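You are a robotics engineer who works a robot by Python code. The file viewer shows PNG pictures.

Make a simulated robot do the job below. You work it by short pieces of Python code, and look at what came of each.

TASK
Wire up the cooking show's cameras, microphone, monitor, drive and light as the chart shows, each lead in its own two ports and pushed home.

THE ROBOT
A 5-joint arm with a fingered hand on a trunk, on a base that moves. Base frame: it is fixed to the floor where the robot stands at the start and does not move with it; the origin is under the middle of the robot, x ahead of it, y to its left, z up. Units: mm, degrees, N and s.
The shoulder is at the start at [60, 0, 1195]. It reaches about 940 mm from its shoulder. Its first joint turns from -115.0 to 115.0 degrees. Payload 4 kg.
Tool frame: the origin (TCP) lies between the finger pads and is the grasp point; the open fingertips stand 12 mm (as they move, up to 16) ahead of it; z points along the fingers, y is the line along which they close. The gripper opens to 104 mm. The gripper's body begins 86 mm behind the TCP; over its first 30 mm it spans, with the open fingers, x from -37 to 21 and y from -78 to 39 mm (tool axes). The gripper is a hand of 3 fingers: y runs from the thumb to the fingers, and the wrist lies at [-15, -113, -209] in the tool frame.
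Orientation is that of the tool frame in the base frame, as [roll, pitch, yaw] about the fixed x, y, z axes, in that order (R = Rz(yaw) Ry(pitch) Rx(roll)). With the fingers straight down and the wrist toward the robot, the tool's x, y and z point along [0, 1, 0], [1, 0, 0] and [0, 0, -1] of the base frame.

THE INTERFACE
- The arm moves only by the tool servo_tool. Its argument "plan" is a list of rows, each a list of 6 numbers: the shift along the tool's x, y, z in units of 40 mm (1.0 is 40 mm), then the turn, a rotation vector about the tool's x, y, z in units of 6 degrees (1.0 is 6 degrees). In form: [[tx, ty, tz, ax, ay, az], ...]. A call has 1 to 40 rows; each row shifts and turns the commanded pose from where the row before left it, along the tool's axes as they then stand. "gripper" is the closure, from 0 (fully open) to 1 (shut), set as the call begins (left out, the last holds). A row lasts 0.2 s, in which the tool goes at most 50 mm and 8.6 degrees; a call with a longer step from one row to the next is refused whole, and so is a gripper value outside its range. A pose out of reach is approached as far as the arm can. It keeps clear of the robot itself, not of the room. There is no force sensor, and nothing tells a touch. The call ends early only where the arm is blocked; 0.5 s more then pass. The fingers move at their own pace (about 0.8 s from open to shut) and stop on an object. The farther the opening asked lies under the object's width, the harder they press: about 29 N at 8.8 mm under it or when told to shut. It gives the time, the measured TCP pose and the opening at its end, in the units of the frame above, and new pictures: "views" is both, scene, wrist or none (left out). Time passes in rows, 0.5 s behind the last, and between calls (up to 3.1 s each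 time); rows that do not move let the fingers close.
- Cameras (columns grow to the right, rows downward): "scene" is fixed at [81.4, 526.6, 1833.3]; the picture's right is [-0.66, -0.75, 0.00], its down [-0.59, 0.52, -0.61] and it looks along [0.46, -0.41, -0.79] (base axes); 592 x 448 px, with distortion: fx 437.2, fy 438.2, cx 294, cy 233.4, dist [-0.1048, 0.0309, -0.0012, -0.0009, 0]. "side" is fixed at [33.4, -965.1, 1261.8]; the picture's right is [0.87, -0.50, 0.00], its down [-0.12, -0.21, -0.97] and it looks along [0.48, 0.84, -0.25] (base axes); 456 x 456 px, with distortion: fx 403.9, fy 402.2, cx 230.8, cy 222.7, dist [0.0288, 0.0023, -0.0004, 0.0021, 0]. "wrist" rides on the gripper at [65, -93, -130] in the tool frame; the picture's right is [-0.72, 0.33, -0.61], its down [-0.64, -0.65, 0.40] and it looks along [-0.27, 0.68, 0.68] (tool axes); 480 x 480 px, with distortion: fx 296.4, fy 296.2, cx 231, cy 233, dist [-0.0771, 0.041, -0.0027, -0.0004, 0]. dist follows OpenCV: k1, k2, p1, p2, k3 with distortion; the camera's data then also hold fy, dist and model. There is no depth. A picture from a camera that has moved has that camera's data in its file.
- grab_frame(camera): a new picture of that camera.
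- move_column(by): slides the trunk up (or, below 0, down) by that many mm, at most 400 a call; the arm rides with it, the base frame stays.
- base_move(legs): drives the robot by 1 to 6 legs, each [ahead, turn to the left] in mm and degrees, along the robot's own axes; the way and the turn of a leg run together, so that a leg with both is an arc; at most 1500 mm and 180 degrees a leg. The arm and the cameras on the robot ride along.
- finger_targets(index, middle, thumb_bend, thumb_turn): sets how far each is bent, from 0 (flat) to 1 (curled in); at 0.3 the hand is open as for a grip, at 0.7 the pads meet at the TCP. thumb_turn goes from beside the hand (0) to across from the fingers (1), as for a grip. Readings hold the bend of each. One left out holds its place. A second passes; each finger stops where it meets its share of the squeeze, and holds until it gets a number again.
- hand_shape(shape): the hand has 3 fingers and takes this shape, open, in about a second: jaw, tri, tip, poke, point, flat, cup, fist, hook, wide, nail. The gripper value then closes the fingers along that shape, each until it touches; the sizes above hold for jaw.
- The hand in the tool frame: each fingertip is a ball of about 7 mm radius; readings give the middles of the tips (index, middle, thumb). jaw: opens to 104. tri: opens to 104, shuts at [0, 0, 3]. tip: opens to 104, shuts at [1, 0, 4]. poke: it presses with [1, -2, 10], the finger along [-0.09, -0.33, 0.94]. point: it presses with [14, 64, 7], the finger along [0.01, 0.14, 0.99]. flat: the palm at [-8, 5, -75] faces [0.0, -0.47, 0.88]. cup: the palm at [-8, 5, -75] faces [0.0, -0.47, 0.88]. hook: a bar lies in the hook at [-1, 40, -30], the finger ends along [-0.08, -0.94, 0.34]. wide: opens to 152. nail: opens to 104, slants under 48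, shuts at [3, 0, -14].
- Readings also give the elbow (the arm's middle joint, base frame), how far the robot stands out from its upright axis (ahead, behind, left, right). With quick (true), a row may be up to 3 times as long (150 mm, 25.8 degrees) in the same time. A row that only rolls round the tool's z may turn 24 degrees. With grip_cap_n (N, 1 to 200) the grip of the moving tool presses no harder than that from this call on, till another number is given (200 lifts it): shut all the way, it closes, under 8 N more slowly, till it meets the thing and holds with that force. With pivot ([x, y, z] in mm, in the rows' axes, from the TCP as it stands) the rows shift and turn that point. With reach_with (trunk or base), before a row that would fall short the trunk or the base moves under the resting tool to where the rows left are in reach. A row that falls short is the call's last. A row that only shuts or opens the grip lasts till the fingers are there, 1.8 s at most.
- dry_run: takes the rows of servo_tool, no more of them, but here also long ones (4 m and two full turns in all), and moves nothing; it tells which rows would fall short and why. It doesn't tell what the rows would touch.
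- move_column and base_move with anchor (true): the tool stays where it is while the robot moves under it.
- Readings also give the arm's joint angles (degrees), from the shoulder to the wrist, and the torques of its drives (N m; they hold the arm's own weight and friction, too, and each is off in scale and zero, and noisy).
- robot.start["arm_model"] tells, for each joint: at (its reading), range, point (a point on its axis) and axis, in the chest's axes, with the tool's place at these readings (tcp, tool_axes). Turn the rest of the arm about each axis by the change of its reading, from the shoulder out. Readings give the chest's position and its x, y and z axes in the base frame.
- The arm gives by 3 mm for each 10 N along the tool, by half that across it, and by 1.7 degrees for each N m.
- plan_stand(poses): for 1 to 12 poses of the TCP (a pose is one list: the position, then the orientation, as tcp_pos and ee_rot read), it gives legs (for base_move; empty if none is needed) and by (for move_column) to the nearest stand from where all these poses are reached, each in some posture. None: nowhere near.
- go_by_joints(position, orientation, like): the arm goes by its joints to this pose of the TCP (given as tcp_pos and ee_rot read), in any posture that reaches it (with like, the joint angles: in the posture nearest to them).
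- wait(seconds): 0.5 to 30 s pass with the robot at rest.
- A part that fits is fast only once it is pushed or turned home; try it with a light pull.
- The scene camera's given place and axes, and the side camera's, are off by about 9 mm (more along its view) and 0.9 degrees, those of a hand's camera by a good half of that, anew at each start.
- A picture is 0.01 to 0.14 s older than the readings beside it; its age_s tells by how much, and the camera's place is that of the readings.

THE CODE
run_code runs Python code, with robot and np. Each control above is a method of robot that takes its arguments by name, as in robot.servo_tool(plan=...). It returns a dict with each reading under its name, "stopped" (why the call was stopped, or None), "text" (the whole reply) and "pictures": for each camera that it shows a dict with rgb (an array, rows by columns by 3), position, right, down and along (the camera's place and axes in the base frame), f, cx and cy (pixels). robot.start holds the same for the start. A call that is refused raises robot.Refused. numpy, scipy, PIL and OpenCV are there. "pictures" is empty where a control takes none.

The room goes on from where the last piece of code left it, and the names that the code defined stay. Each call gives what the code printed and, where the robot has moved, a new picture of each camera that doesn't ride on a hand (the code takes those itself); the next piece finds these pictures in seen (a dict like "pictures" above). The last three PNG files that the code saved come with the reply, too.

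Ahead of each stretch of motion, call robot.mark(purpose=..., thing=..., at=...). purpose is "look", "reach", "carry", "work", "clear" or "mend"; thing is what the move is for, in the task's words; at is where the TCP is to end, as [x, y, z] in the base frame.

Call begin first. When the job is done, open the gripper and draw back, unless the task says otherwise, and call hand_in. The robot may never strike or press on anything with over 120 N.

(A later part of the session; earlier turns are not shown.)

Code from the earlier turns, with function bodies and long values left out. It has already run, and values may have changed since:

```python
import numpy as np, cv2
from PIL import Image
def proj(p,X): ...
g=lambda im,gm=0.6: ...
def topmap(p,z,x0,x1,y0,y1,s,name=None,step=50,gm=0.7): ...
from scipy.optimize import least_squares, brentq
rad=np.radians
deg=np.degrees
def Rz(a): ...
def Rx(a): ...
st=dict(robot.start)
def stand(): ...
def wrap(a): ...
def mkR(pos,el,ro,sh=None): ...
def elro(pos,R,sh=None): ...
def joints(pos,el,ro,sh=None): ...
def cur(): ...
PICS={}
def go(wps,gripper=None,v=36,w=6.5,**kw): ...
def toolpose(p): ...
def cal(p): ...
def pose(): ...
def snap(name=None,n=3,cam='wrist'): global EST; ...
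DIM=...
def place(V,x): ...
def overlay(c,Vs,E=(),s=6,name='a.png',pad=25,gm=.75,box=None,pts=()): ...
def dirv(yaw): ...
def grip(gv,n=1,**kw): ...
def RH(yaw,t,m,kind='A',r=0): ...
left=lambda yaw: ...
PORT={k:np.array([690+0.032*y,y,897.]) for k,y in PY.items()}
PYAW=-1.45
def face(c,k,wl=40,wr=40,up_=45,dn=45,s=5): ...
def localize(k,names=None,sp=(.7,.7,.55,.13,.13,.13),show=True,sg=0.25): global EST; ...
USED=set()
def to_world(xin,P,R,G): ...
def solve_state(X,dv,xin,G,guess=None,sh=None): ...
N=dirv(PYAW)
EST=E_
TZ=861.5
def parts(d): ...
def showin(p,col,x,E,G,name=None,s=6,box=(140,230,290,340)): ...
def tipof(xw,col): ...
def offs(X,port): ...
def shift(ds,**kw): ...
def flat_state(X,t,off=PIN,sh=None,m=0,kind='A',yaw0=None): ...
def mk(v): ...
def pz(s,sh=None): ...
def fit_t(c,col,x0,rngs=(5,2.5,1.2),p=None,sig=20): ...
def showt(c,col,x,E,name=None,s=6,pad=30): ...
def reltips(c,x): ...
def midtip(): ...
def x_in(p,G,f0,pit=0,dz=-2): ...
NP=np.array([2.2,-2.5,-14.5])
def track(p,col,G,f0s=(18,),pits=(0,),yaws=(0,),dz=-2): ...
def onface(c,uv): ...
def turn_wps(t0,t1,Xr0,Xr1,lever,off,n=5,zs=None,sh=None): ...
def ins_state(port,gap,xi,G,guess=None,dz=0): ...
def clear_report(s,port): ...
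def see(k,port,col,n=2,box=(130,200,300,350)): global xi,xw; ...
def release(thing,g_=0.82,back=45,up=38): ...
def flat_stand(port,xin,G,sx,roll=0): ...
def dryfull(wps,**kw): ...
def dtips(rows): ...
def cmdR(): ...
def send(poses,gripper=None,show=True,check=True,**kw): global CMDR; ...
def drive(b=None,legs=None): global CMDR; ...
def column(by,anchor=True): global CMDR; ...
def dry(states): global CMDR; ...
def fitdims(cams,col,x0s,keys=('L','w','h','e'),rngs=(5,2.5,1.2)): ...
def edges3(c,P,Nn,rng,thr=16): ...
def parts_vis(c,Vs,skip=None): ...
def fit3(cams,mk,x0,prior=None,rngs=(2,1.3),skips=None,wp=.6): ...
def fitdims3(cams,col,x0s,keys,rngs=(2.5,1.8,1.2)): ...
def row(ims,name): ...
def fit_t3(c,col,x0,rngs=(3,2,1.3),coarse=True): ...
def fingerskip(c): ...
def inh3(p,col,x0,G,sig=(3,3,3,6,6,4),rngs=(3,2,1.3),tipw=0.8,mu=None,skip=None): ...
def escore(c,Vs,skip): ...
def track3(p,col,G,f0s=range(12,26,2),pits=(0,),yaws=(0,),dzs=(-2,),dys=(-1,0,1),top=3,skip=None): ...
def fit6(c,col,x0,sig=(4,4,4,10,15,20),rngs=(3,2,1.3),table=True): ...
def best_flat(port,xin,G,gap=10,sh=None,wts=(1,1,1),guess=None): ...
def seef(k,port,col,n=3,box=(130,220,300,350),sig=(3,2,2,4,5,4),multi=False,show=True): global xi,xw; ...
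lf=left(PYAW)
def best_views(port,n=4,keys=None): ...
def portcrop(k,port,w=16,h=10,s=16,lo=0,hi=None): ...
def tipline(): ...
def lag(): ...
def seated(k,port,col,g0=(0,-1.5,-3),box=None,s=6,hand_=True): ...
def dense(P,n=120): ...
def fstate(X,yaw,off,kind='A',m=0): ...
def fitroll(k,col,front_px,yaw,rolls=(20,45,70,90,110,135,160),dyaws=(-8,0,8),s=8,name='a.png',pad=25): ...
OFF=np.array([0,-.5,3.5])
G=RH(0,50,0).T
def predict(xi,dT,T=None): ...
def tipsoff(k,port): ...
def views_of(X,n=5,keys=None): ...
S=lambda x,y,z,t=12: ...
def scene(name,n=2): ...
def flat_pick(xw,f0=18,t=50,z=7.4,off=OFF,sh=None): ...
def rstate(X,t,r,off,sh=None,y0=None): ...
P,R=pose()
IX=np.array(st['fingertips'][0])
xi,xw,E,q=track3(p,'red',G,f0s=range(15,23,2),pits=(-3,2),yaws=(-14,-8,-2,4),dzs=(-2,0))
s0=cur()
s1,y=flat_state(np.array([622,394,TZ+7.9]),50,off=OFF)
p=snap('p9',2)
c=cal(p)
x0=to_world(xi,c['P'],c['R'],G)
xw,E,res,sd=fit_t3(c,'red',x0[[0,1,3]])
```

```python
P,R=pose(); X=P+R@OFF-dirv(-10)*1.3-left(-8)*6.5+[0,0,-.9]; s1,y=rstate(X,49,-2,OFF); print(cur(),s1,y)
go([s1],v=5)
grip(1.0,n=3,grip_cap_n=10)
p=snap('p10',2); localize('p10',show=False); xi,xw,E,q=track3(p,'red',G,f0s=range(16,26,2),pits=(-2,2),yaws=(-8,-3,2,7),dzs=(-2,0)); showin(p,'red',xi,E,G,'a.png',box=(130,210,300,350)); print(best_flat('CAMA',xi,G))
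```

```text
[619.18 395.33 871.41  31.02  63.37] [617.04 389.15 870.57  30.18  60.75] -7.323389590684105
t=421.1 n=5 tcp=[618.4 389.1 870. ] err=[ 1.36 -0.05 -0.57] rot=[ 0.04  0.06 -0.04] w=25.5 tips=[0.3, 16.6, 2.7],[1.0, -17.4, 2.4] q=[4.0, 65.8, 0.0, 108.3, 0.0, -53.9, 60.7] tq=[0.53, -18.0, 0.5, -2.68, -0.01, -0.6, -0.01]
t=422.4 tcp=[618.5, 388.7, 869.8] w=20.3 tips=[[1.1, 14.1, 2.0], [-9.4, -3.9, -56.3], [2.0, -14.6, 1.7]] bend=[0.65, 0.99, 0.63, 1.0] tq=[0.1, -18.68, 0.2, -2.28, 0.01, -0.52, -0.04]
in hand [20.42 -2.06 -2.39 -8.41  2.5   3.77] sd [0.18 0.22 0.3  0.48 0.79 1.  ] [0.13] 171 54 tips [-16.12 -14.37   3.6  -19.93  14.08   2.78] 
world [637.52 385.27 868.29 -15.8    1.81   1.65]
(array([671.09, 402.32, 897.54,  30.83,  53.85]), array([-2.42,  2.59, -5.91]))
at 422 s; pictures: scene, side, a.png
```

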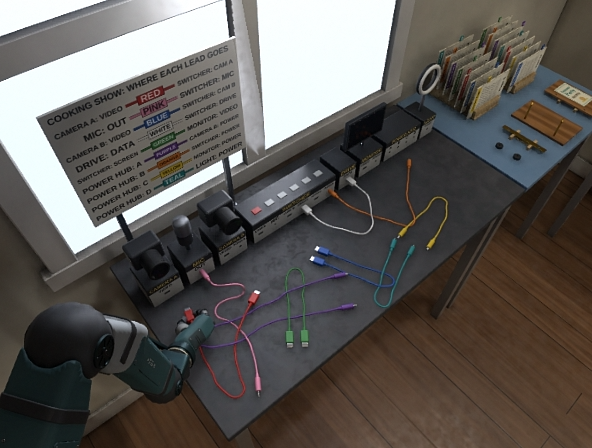

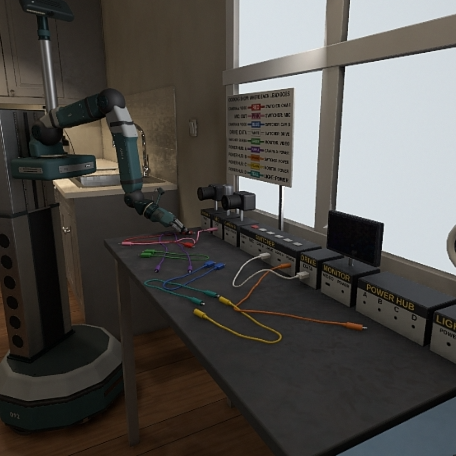

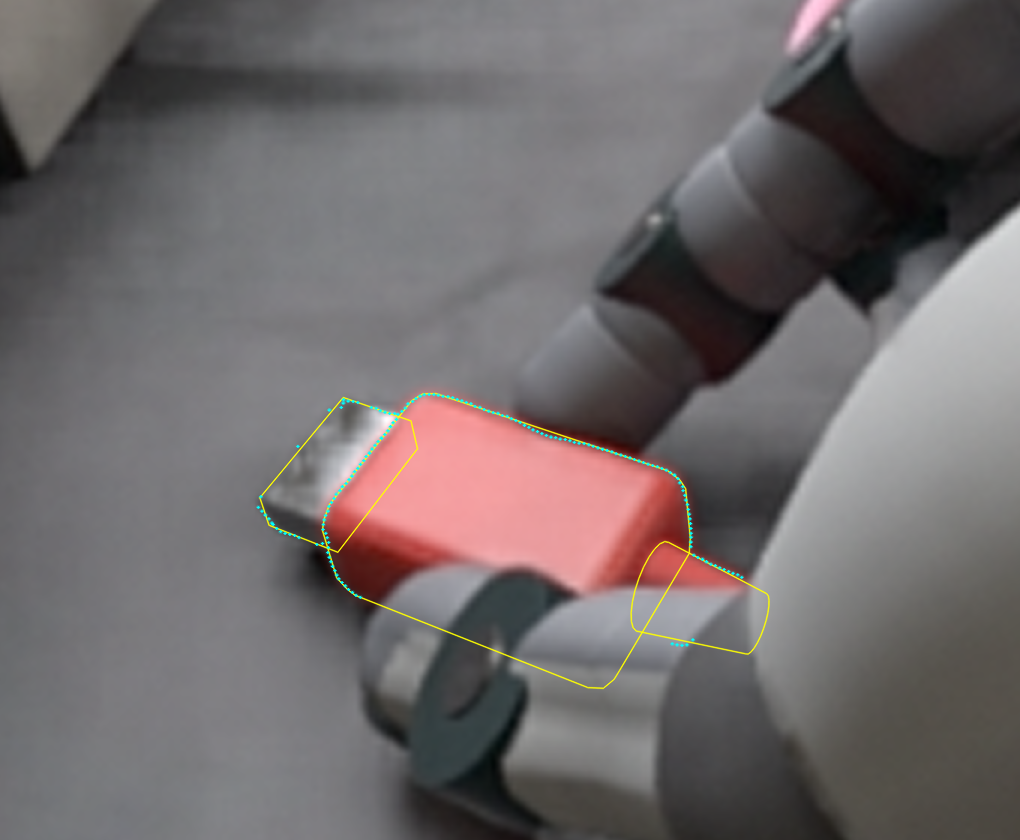

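```python
def lagv(): L_=lag(); return L_[0]*N+L_[1]*lf+[0,0,L_[2]]
s1,e=best_flat('CAMA',xi,G,gap=16,wts=(1,1,1)); print(s1,e); clear_report(s1,'CAMA')
s0=cur(); Lv=lagv(); print(Lv)
go([s0+np.r_[1,0,8,0,0],(s0+s1)/2+np.r_[0,0,8,0,0],s1-np.r_[Lv*.7,0,0]],gripper=1.0,grip_cap_n=200,v=14)
p,c,im=seef('p11','CAMA','red',multi=True,box=(110,210,290,350)); print(tipline(),lag())
print(best_flat('CAMA',xi,G,gap=9))
```

```text
[665.12 402.62 897.61  30.85  53.64] [-2.53  2.74 -6.2 ]
cam [-82. 104. 136.]; thumbIP [-47.  41.  17.]; idxPIP [-54. -37.  36.]; midPIP [-59. -24.  18.]; thenar [-71.  41.  55.]; 
[ 0.32 -2.4  -2.15]
t=424.5 n=8 tcp=[664.7 401.8 896.9] err=[-0.19 -2.5  -2.21] rot=[ 0.2   0.07 -0.39] w=17.6 tips=[-0.2, 14.3, 3.7],[1.9, -14.4, 2.3] q=[-0.3, 61.4, 0.0, 107.0, 0.0, -47.3, 53.8] tq=[-0.3, -19.54, 0.37, -3.61, -0.01, -1.06, 0.12]
in hand [20.46 -1.29 -3.96 -3.55  2.26  3.7 ] sd [0.19 0.26 0.34 0.45 0.67 1.14] [0.14] 162 53 tips [-16.85 -13.92   3.   -18.25  14.85   3.71] 
world [685.   401.79 891.67  -3.24  -3.45  -2.16]
front [-16.19   2.18  -1.28] tip [-8.21  1.93 -1.77] ports ['CAMA', 'CAMB_V', 'SW_A']
(np.float64(1.0295927197643602), np.float64(-0.5728108483147842), np.float64(28.810761878159322)) [-0.4  -1.94 -0.33]
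(array([671.99, 401.59, 898.22,  30.12,  56.58]), array([-0.99,  1.06, -2.5 ]))
at 424 s; pictures: scene, side, a.png
```

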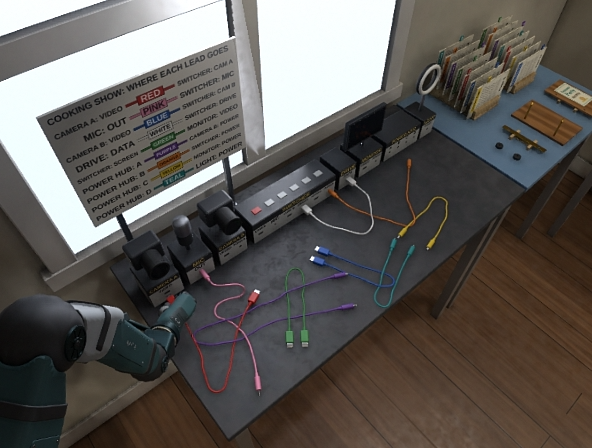

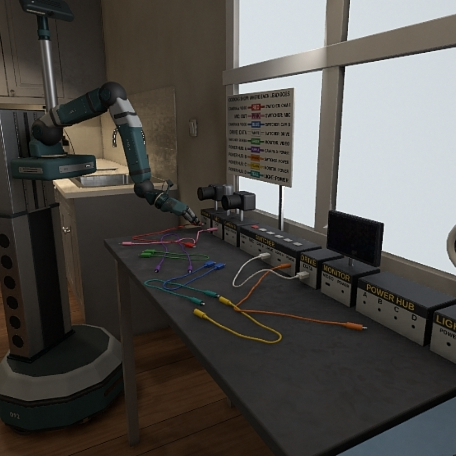

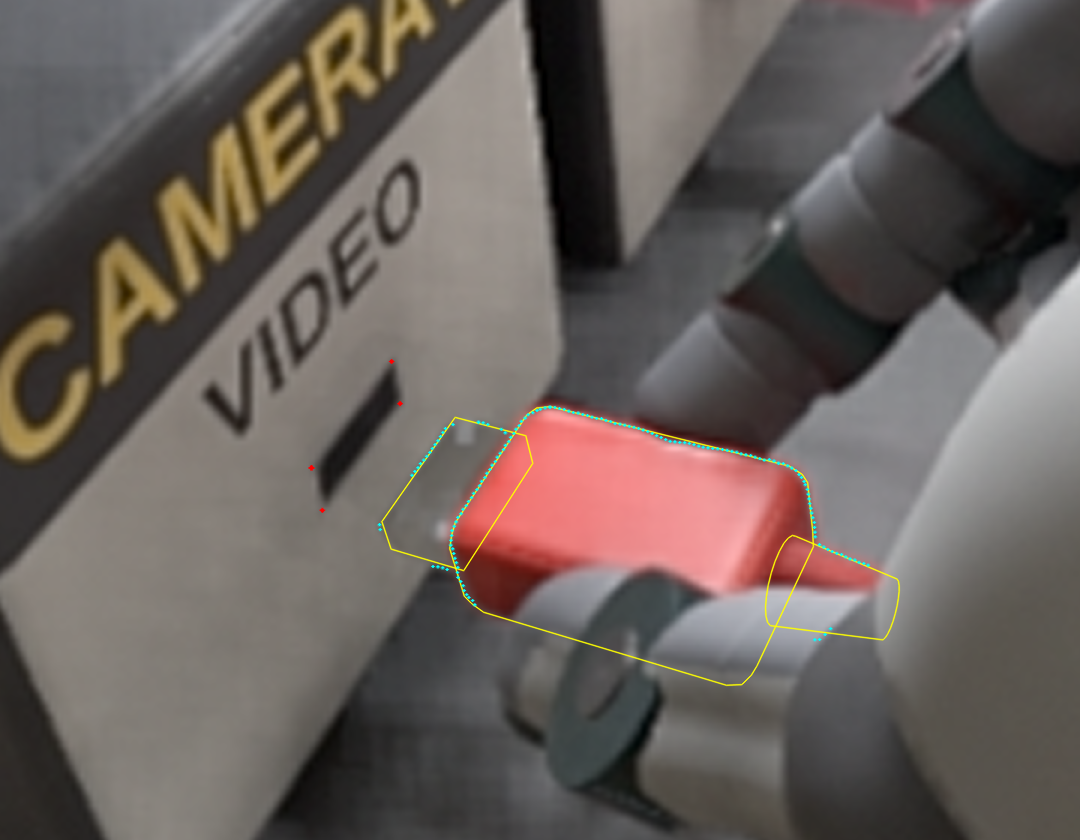

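```python
s1,e=best_flat('CAMA',xi,G,gap=10); go([s1],v=6,w=3)
p,c,im=seef('p12','CAMA','red',box=(110,210,290,350)); print(tipline(),lag())
```

```text
t=425.4 n=4 tcp=[672.2 401.1 896.1] err=[ 1.21 -0.54 -2.13] rot=[-0.07  0.4   0.29] w=17.6 tips=[-0.2, 14.3, 3.7],[1.9, -14.4, 2.3] q=[-0.6, 62.1, 0.0, 105.9, 0.0, -47.7, 56.1] tq=[-0.29, -19.71, 0.17, -3.61, 0.02, -0.95, 0.06]
in hand [20.72 -1.63 -4.28 -2.67  3.68  6.1 ] [0.15] 173 tips [-17.25 -13.12   4.28 -18.15  15.67   3.79] 
world [691.7  397.55 891.95  -2.92  -0.11   1.2 ]
front [-9.39 -1.89 -1.  ] tip [-1.39 -2.09 -1.02] ports ['CAMB_V']
(np.float64(0.3115918395938486), np.float64(0.2287522783228566), np.float64(28.810761878159404)) [-1.05  0.04  0.26]
at 425 s; pictures: scene, side, a.png
```

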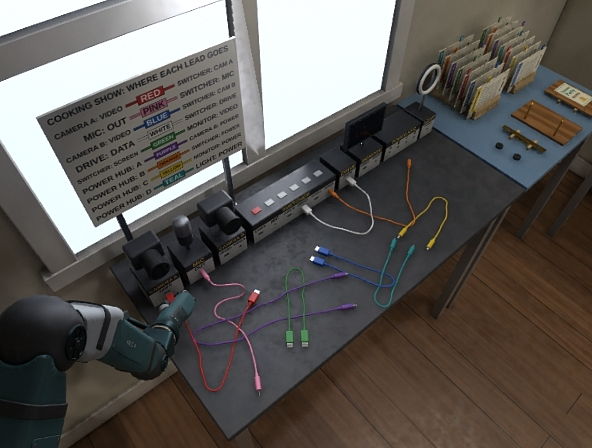

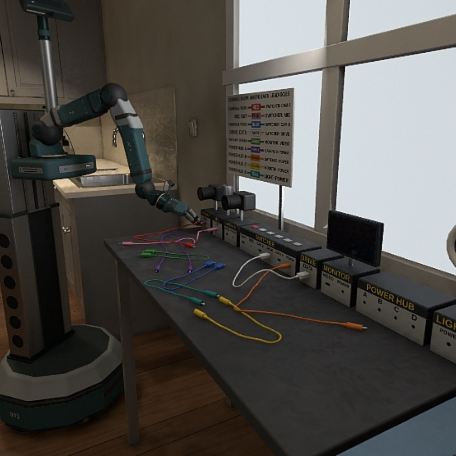

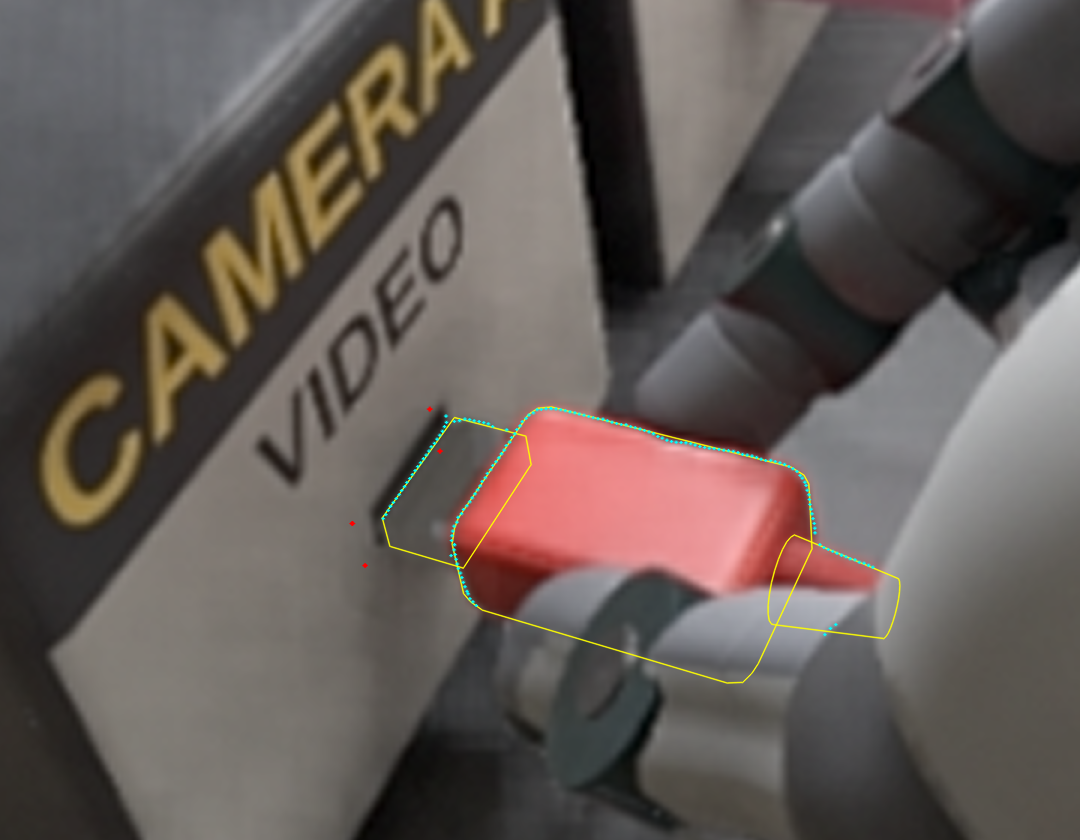

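```python
def carry(k,k0):
    """pose of picture k from its readings and the correction found in picture k0"""
    global EST
    P0,R0_=toolpose(PICS[k0]); P1,R1_=toolpose(PICS[k]); Pf,Rf=PICS[k0]['fit']
    PICS[k]['fit']=(P1+Pf-P0,Rf@R0_.T@R1_); EST=PICS[k]['fit']
for k in ('p9','p10','p11','p12'): print(k,toolpose(PICS[k])[0],PICS[k]['fit'][0]-toolpose(PICS[k])[0],list(PICS[k].get('ports',[])))
carry('p12','p11'); c=cal(PICS['p12']); xw=to_world(xi,c['P'],c['R'],G); print(offs(tipof(xw,'red'),'CAMA'))
hw=np.array([[0,sy*7.65,sz*2.95] for sy,sz in((1,1),(1,-1),(-1,-1),(-1,1))])
ims=[overlay(cal(PICS[k]),[place(parts(DIM['hdmi'])[2],to_world(xi,cal(PICS[k])['P'],cal(PICS[k])['R'],G))],[],s=14,name=None,box=np.array([150,260,210,315]),pts=list(PORT['CAMA']+hw@Rz(PYAW).T)) for k in ('p11','p12')]
row(ims,'a.png')
```

```text
p9 [619.9  392.99 870.57] [-0.72  2.34  0.84] ['CAMA', 'CAMB_V', 'CAMB_P', 'SW_A', 'SW_B']
p10 [618.4  388.56 870.26] [-0.8   1.49  0.71] ['CAMA', 'CAMB_V', 'CAMB_P', 'SW_A', 'SW_B']
p11 [664.73 401.84 897.03] [0.32 1.59 0.6 ] ['CAMA', 'CAMB_V', 'SW_A']
p12 [672.23 400.26 897.08] [-0.89 -0.54  0.44] ['CAMB_V']
[-0.24  0.04 -0.85]
at 425 s; pictures: a.png
```

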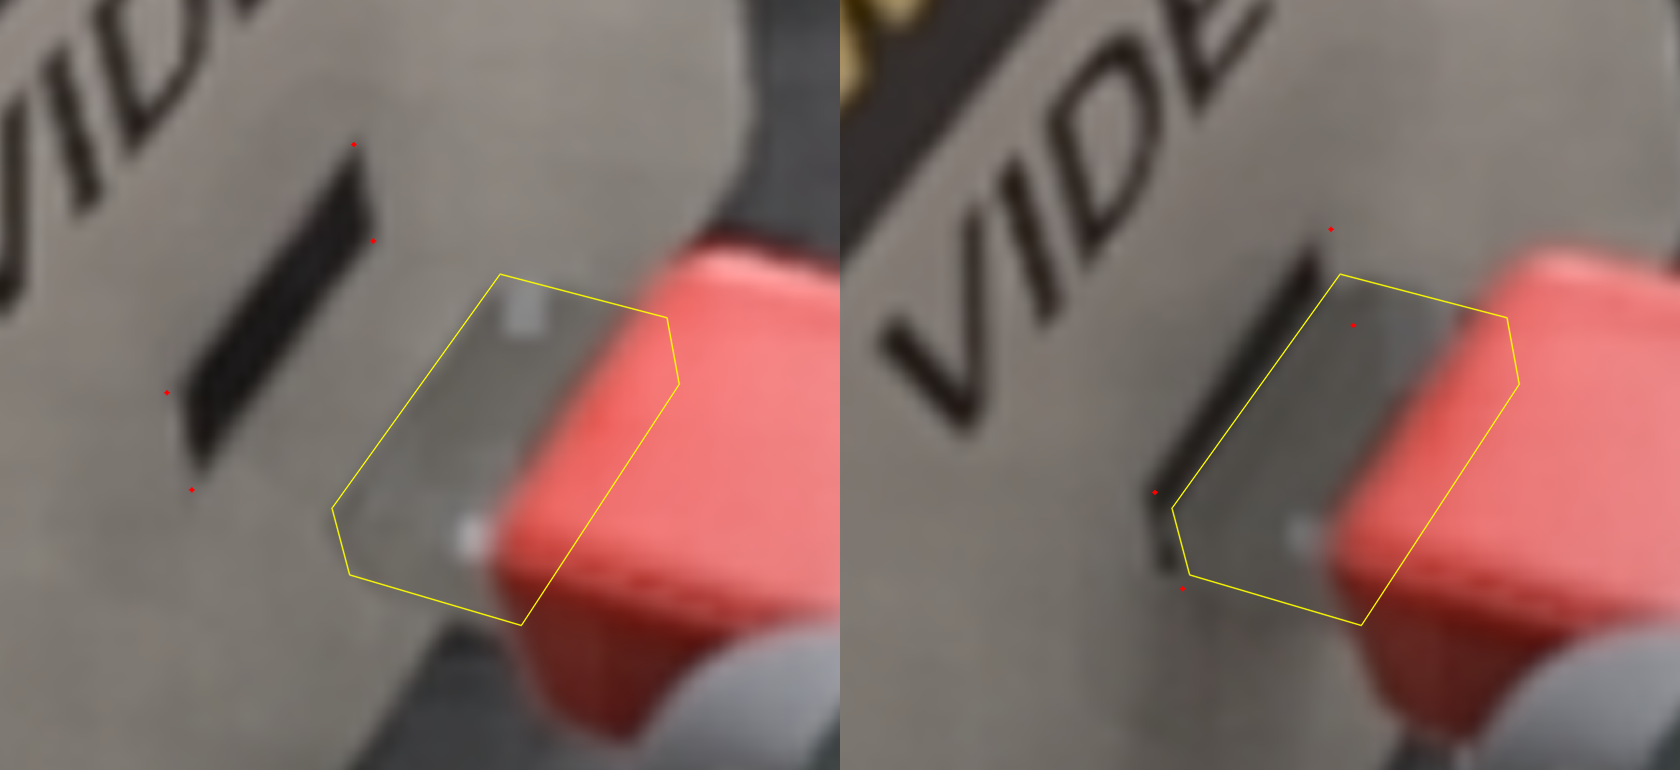

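```python
robot.mark(purpose='work',thing='red lead into CAMERA A: VIDEO',at=[float(v) for v in cur()[:3]+N*9])
d=np.array([0,0,.6])
shift([N*.5+d,N*2.5+d,N*5+d,N*7.5+d])
p=snap('p13',2); carry('p13','p11'); print(tipline(),lag()); Image.fromarray(seated('p13','CAMA','red',g0=(-1.5,-3,-4.5,-6,-7.5),s=9)).save('a.png'); print(tipsoff('p13','CAMA'))
```

```text
t=426.7 n=4 tcp=[674.9 399.1 899.6] err=[-5.14 -2.56  1.32] rot=[ 0.18 -0.04 -0.42] w=18.5 tips=[1.4, 14.3, 3.8],[1.9, -14.4, 2.3] q=[-0.9, 62.1, 0.0, 105.2, 0.0, -46.8, 56.3] tq=[-2.97, -22.33, 0.1, -5.92, 0.01, -1.59, 0.15]
(np.float64(2.7898194020981175), np.float64(-1.7671500600446262), np.float64(28.743521009090045)) [ 1.13 -1.29 -1.23]
p13 CAMA gap,lat,z,yaw,pitch,roll [-5.76 -0.57  0.49 -0.32 -2.71  1.1 ] sd 0.12 [0.14] 98
[[-21.0, -13.3, 6.6], [-22.4, 15.4, 5.7]]
at 427 s; pictures: scene, side, a.png
```

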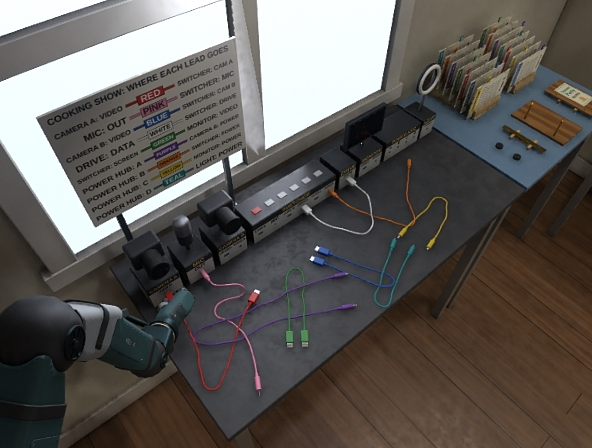

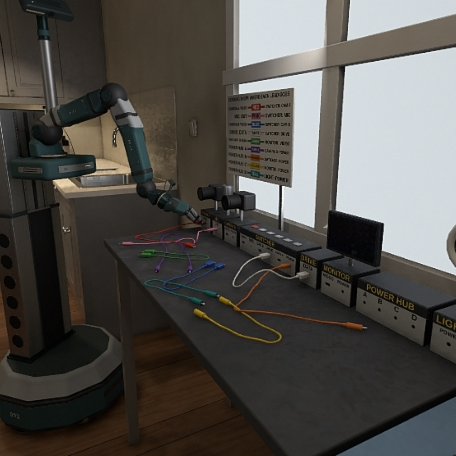

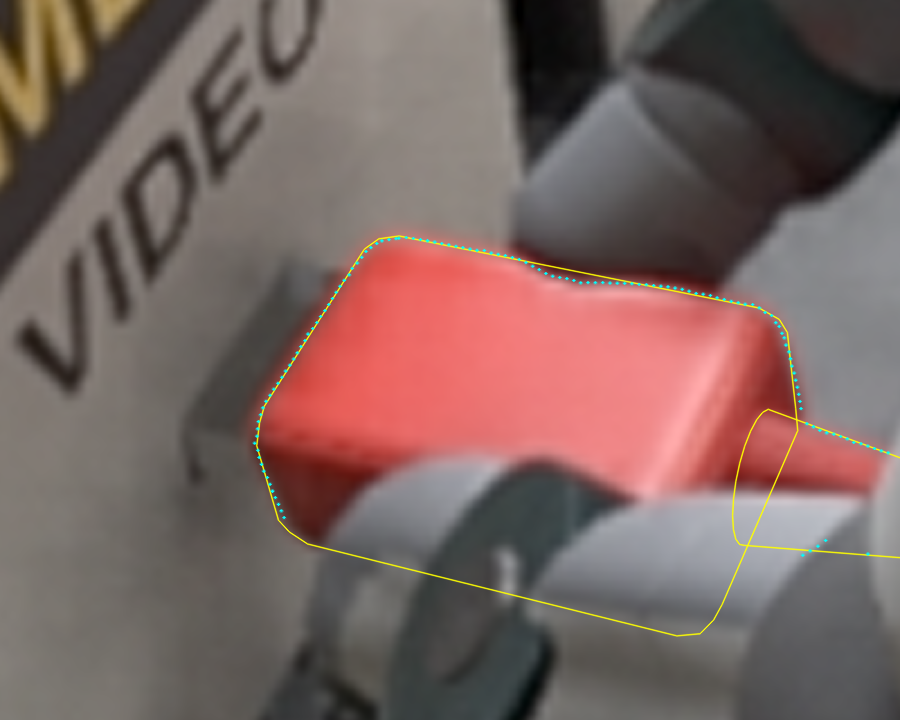

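```python
dn=np.array([0,0,-1.])
shift([N*1+dn*1.2,N*4+dn*2,N*7+dn*2.6,N*10+dn*3])
p=snap('p14',2); carry('p14','p11'); print(tipline(),lag()); Image.fromarray(seated('p14','CAMA','red',g0=(0,-1.5,-3,-4.5,-6),s=9)).save('a.png'); print(tipsoff('p14','CAMA'))
```

```text
t=427.9 n=4 tcp=[682.2 399.9 896.9] err=[-3.96 -0.66 -0.11] rot=[ 0.22  0.19 -0.47] w=16.4 tips=[1.4, 14.3, 3.8],[1.1, -13.2, 2.8] q=[-1.4, 62.8, 0.0, 103.9, 0.0, -46.0, 56.5] tq=[-5.73, -21.15, 0.2, -6.87, -0.02, -1.39, 0.18]
(np.float64(3.5388954718832566), np.float64(-3.288011282522075), np.float64(27.519811045862937)) [ 4.76 -2.2  -1.76]
p14 CAMA gap,lat,z,yaw,pitch,roll [ 0.49 -0.08  0.05 -1.    1.05  0.73] sd 0.12 [0.12] 104
[[-14.4, -12.6, 4.0], [-16.1, 14.8, 2.4]]
at 428 s; pictures: scene, side, a.png
```

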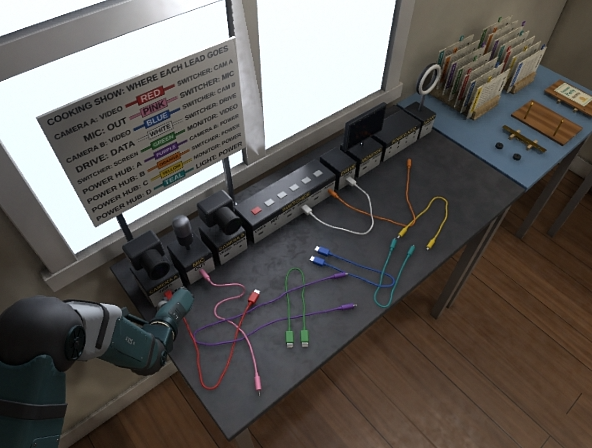

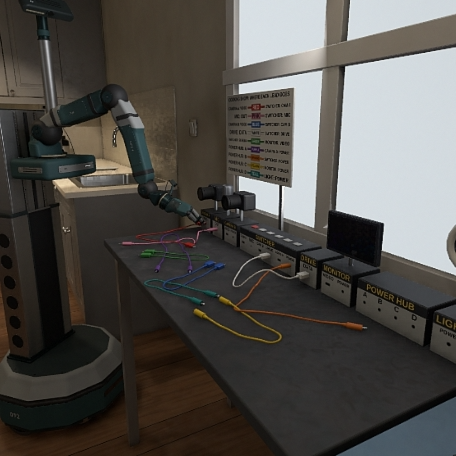

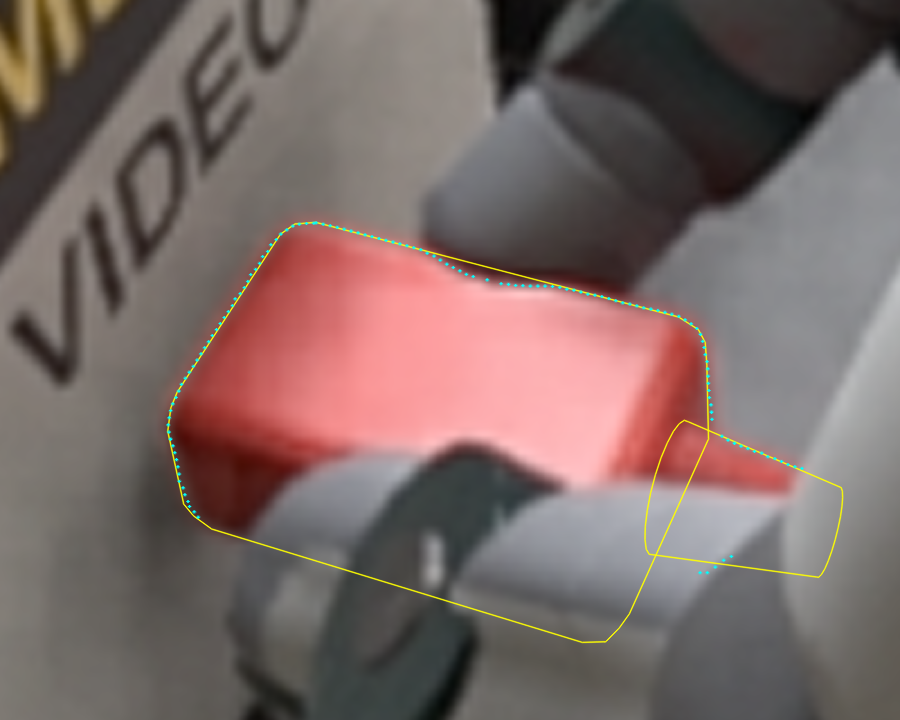

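```python
robot.mark(purpose='work',thing='red lead at CAMERA A: light pull check',at=[float(v) for v in cur()[:3]-N*3])
shift([-N*4+[0,0,.6],-N*8.5+[0,0,1.2]])
p=snap('p15',2); carry('p15','p11'); print(lag(),tipsoff('p15','CAMA')); Image.fromarray(seated('p15','CAMA','red',g0=(0,-1.5,-3),s=6)).save('a.png')
cs=scene('d14',3); topmap(cs,TZ+5,330,700,-120,490,2.8,'b.png')
ims=[face(cal(PICS[k]),'CAMB_P',wl=90,wr=60,up_=190,dn=35,s=3) for k in ('k10','m4','a1')]; row(ims,'c.png')
```

```text
t=428.8 n=2 tcp=[681.3 399.5 896.4] err=[ 7.17 -2.07 -2.27] rot=[-0.09  0.1   0.31] w=16.2 tips=[1.4, 14.3, 3.8],[1.6, -12.9, 1.2] q=[-1.0, 62.6, 0.0, 104.4, 0.0, -46.5, 56.6] tq=[1.42, -19.79, 0.27, -3.6, -0.05, -0.94, 0.05]
[-1.17 -1.93 -0.16] [[-16.6, -12.4, 3.5], [-19.0, 14.8, 3.4]]
p15 CAMA gap,lat,z,yaw,pitch,roll [ 0.14  0.42 -0.31 -0.81  0.94  1.18] sd 0.12 [0.1] 110
at 429 s; pictures: scene, side, a.png, b.png, c.png
```

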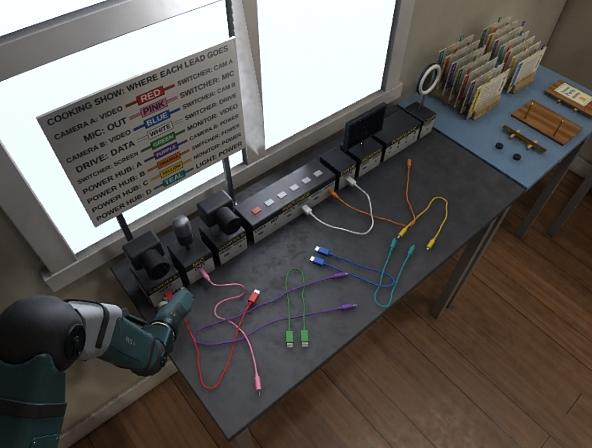

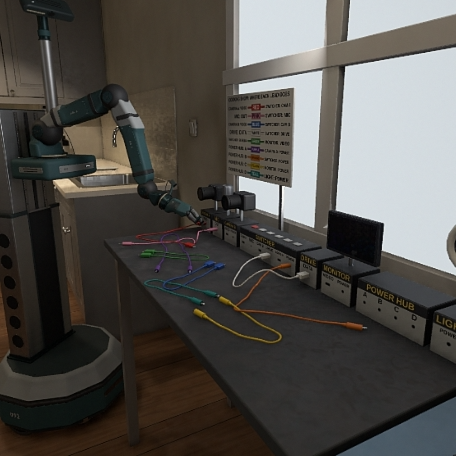

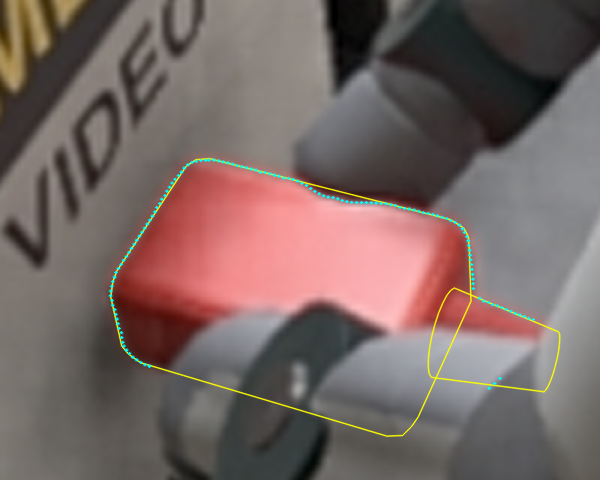

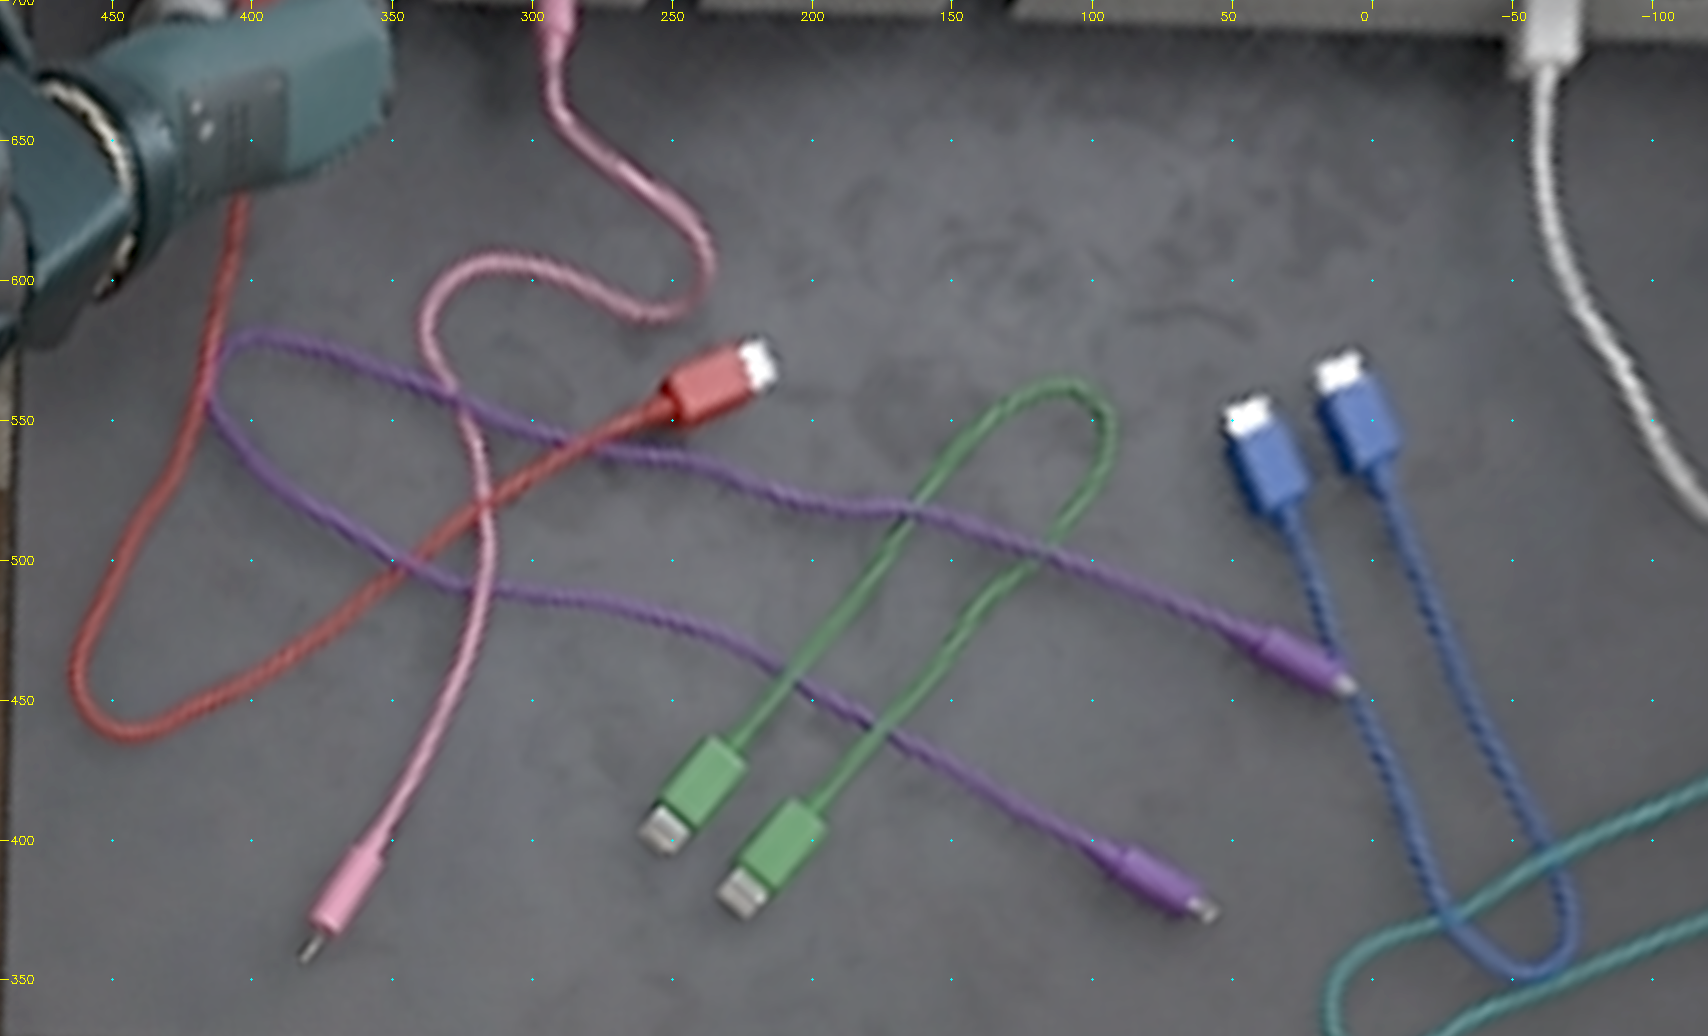

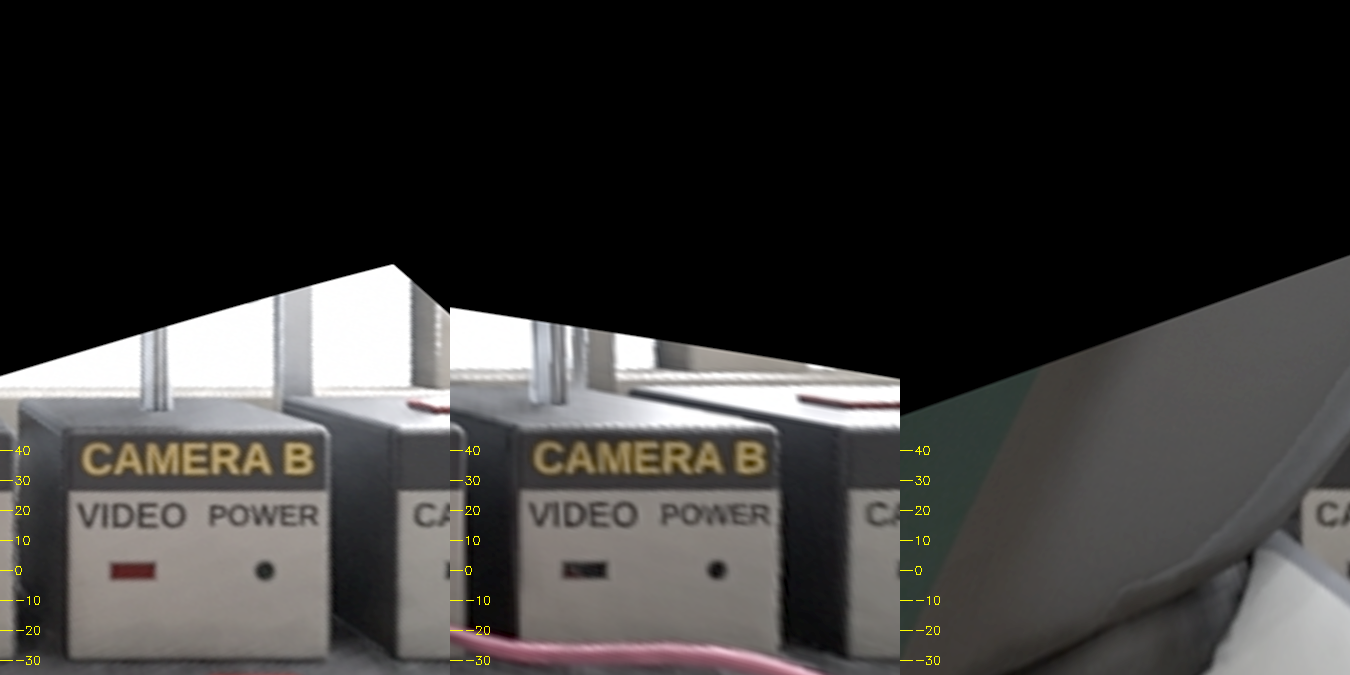

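```python
USED.add('CAMA')
HS={'nail':[((3,12,-13),7),((4,26,-18),8),((5,42,-38),10),((8,28,-75),14),((-10,27,-26),9),((-9,-3,-50),8),((-12,28,-75),14),((2,-14,-13),7),((3,-32,-24),10),((4,-40,-55),19),((0,-42,-85),22),((-6,5,-95),30),((-8,-35,-120),35),((-12,-75,-160),38),((-15,-113,-209),52),((68,-92,-132),21),((40,-90,-150),11)],
    'tip':[((1,14,4),7),((3,26,-9),8),((5,42,-33),10),((8,28,-75),14),((-10,27,-24),9),((-9,-3,-50),8),((-12,28,-75),14),((0,-16,3),7),((3,-32,-18),10),((4,-40,-55),19),((0,-42,-85),22),((-6,5,-95),30),((-8,-35,-120),35),((-12,-75,-160),38),((-15,-113,-209),52),((68,-92,-132),21),((40,-90,-150),11)]}
HN='idxtip idxDIP idxPIP idxMCP midPIP midtip midMCP thtip thIP thMCP thenar palm body neck wrist cam bracket'.split()
def sdbox(q,lo,hi): d=np.maximum(np.array(lo)-q,q-np.array(hi)); return np.linalg.norm(np.maximum(d,0))+min(d.max(),0)
def obst(X,skip=()):
    q=offs(X,'CAMB_P'); yl=lambda k:offs(PORT[k],'CAMB_P')[1]; D={'table':X[2]-TZ,'boxes':sdbox(q,[0,-810,-40],[120,270,49])}
    for nm,y in (('B',22),('A',yl('CAMA'))):
        r_=np.hypot(q[1]-y,q[2]-114)-24; D['lens'+nm]=sdbox(np.array([q[0],r_]),[-18,-99],[60,0]); D['cam'+nm]=sdbox(q,[20,y-38,80],[110,y+38,155])
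    D['mic']=sdbox(np.array([np.hypot(q[0]-40,q[1]-yl('MIC')),q[2]]),[-99,40],[25,160])
    ym=(yl('MON_V')+yl('MON_P'))/2; D['screen']=sdbox(q,[36,ym-105,75],[60,ym+105,215]); D['ring']=sdbox(q,[36,yl('LIGHT')-70,110],[60,yl('LIGHT')+70,260])
    for k in USED:
        if k not in skip: w=6 if k in('SW_POWER','MIC','CAMB_P','SW_MIC','MON_P','LIGHT') or k[:3]=='HUB' else 9.5; D[k]=sdbox(q,[-40,yl(k)-w,-6],[0,yl(k)+w,6])
    k=min(D,key=D.get); return D[k],k
def clearance(s,shape='nail',sh=None,n=3,skip=(),tips=True):
    R=mkR(s[:3],s[3],s[4],sh); o=[]
    for (pt,r),nm in zip(HS[shape],HN):
        if not tips and nm in('idxtip','thtip','idxDIP'): continue
        d,k=obst(s[:3]+R@np.array(pt,float),skip); o.append((round(d-r),nm,k))
    return sorted(o)[:n]
def round_pick(xw,t,f0=19,z=6.5,far=False,sh=None,off=NP):
    sh=stand() if sh is None else sh; X=xw[:3]-dirv(xw[3])*f0; X[2]=TZ+z
    az=deg(np.arctan2(X[1]-sh[1],X[0]-sh[0])); y0=az+deg(np.arctan2(.75,np.sin(rad(t))))-(180 if far else 0)
    s_,y=flat_state(X,t,off=off,sh=sh,yaw0=y0); return s_,wrap(y)
P1=np.array([457,13,TZ+5.85,-113.]); K1=np.array([369,374,TZ+6,148.])
for shxy in ((70,60),(90,0),(110,-40),(130,-90)):
    sh=np.r_[shxy,1340,0]; print(shxy)
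    for t in (12,22):
        s_,y=round_pick(P1,t,far=True,sh=sh); s2,y2=round_pick(K1,t,sh=sh)
        G_=RH(0,t,0).T; xi_=np.r_[NP@G_+[19,0,-1],0,0,0]
        si=solve_state(PORT['CAMB_P'],N,xi_,G_,guess=np.r_[PORT['CAMB_P']-N*20,75,95],sh=sh)
        print('  t',t,'P1 yaw',round(y),joints(s_[:3],s_[3],s_[4],sh).round(0),'pink yaw',round(y2),joints(s2[:3],s2[3],s2[4],sh).round(0)[[2,3,5]],'ins',joints(si[:3],si[3],si[4],sh).round(0),clearance(si,sh=sh,tips=False))
```

```text
(70, 60)
  t 12 P1 yaw -106 [   1.   80.   77.   62. -161.  590.] pink yaw 115 [117. -48. 425.] ins [ -9.  75.  73.  22. 108. 601.] [(-19, 'cam', 'camB'), (7, 'thMCP', 'boxes'), (9, 'thenar', 'lensB')]
  t 22 P1 yaw -116 [  -0.   83.   70.   69. -146.  611.] pink yaw 104 [118. -55. 421.] ins [ -9.  73.  81.   8. 115. 577.] [(3, 'cam', 'camB'), (8, 'midPIP', 'table'), (9, 'idxPIP', 'table')]
(90, 0)
  t 12 P1 yaw -97 [  -9.   78.   82.   59. -161.  573.] pink yaw 122 [112. -43. 448.] ins [-15.  74.  76.  20. 114. 593.] [(-19, 'cam', 'camB'), (7, 'thMCP', 'boxes'), (10, 'thIP', 'boxes')]
  t 22 P1 yaw -107 [  -9.   81.   76.   65. -146.  594.] pink yaw 111 [113. -49. 444.] ins [-15.  73.  83.   6. 121. 569.] [(6, 'cam', 'camB'), (7, 'idxPIP', 'table'), (7, 'midPIP', 'table')]
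(110, -40)
  t 12 P1 yaw -90 [ -15.   77.   85.   56. -161.  561.] pink yaw 127 [109. -40. 464.] ins [-19.  73.  78.  18. 118. 586.] [(-18, 'cam', 'camB'), (7, 'thMCP', 'boxes'), (10, 'midPIP', 'table')]
  t 22 P1 yaw -100 [ -16.   80.   80.   63. -146.  581.] pink yaw 116 [110. -46. 459.] ins [-19.  72.  85.   4. 126. 562.] [(6, 'idxPIP', 'table'), (6, 'midPIP', 'table'), (8, 'cam', 'camB')]
(130, -90)
  t 12 P1 yaw -81 [ -24.   76.   87.   55. -161.  556.] pink yaw 132 [103. -34. 489.] ins [-24.  73.  79.  18. 124. 585.] [(-16, 'cam', 'camB'), (7, 'thMCP', 'boxes'), (10, 'idxPIP', 'table')]
  t 22 P1 yaw -92 [ -25.   80.   81.   62. -146.  576.] pink yaw 121 [105. -41. 484.] ins [-25.  72.  86.   3. 131. 560.] [(4, 'idxPIP', 'table'), (5, 'midPIP', 'table'), (12, 'cam', 'camB')]
at 429 s; pictures: none, as the robot has not moved
```

```python
def boxlines(lo,hi,ref='CAMB_P'):
    C_=np.array([[a,b,c_] for a in (lo[0],hi[0]) for b in (lo[1],hi[1]) for c_ in (lo[2],hi[2])]); W_=PORT[ref]+C_@np.array([N,lf,[0,0,1]])
    return [(W_[i],W_[j]) for i in range(8) for j in range(i+1,8) if (C_[i]!=C_[j]).sum()==1]
def drawl(c,box,s,Ls,gm=.55):
    im=cv2.resize(g(c['rgb'][box[1]:box[3],box[0]:box[2]].astype(float),gm),None,fx=s,fy=s,interpolation=cv2.INTER_CUBIC)
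    for a,b in Ls:
        u=[tuple(((np.ravel(proj(c,np.array(x_)))-box[:2]+.5)*s).astype(int).tolist()) for x_ in (a,b)]; cv2.line(im,u[0],u[1],(255,255,0),1)
    return im
ring=[PORT['CAMB_P']+N*-18+lf*(22+24*np.cos(a))+[0,0,114+24*np.sin(a)] for a in np.linspace(0,2*np.pi,25)]
Ls=boxlines([20,-16,80],[110,60,155])+list(zip(ring[:-1],ring[1:]))+boxlines([0,-22,-31],[80,66,49])
sd_=dict(seen['side']); sd_['cy']=sd_['cy']+5; sd_['cx']=sd_['cx']+1
row([drawl(PICS['d14'],np.array([175,175,275,265]),8,Ls),drawl(sd_,np.array([205,175,275,255]),9,Ls),drawl(cal(PICS['p1']),np.array([0,0,200,360]),2,Ls)],'a.png')
```

```text
at 429 s; pictures: a.png
```

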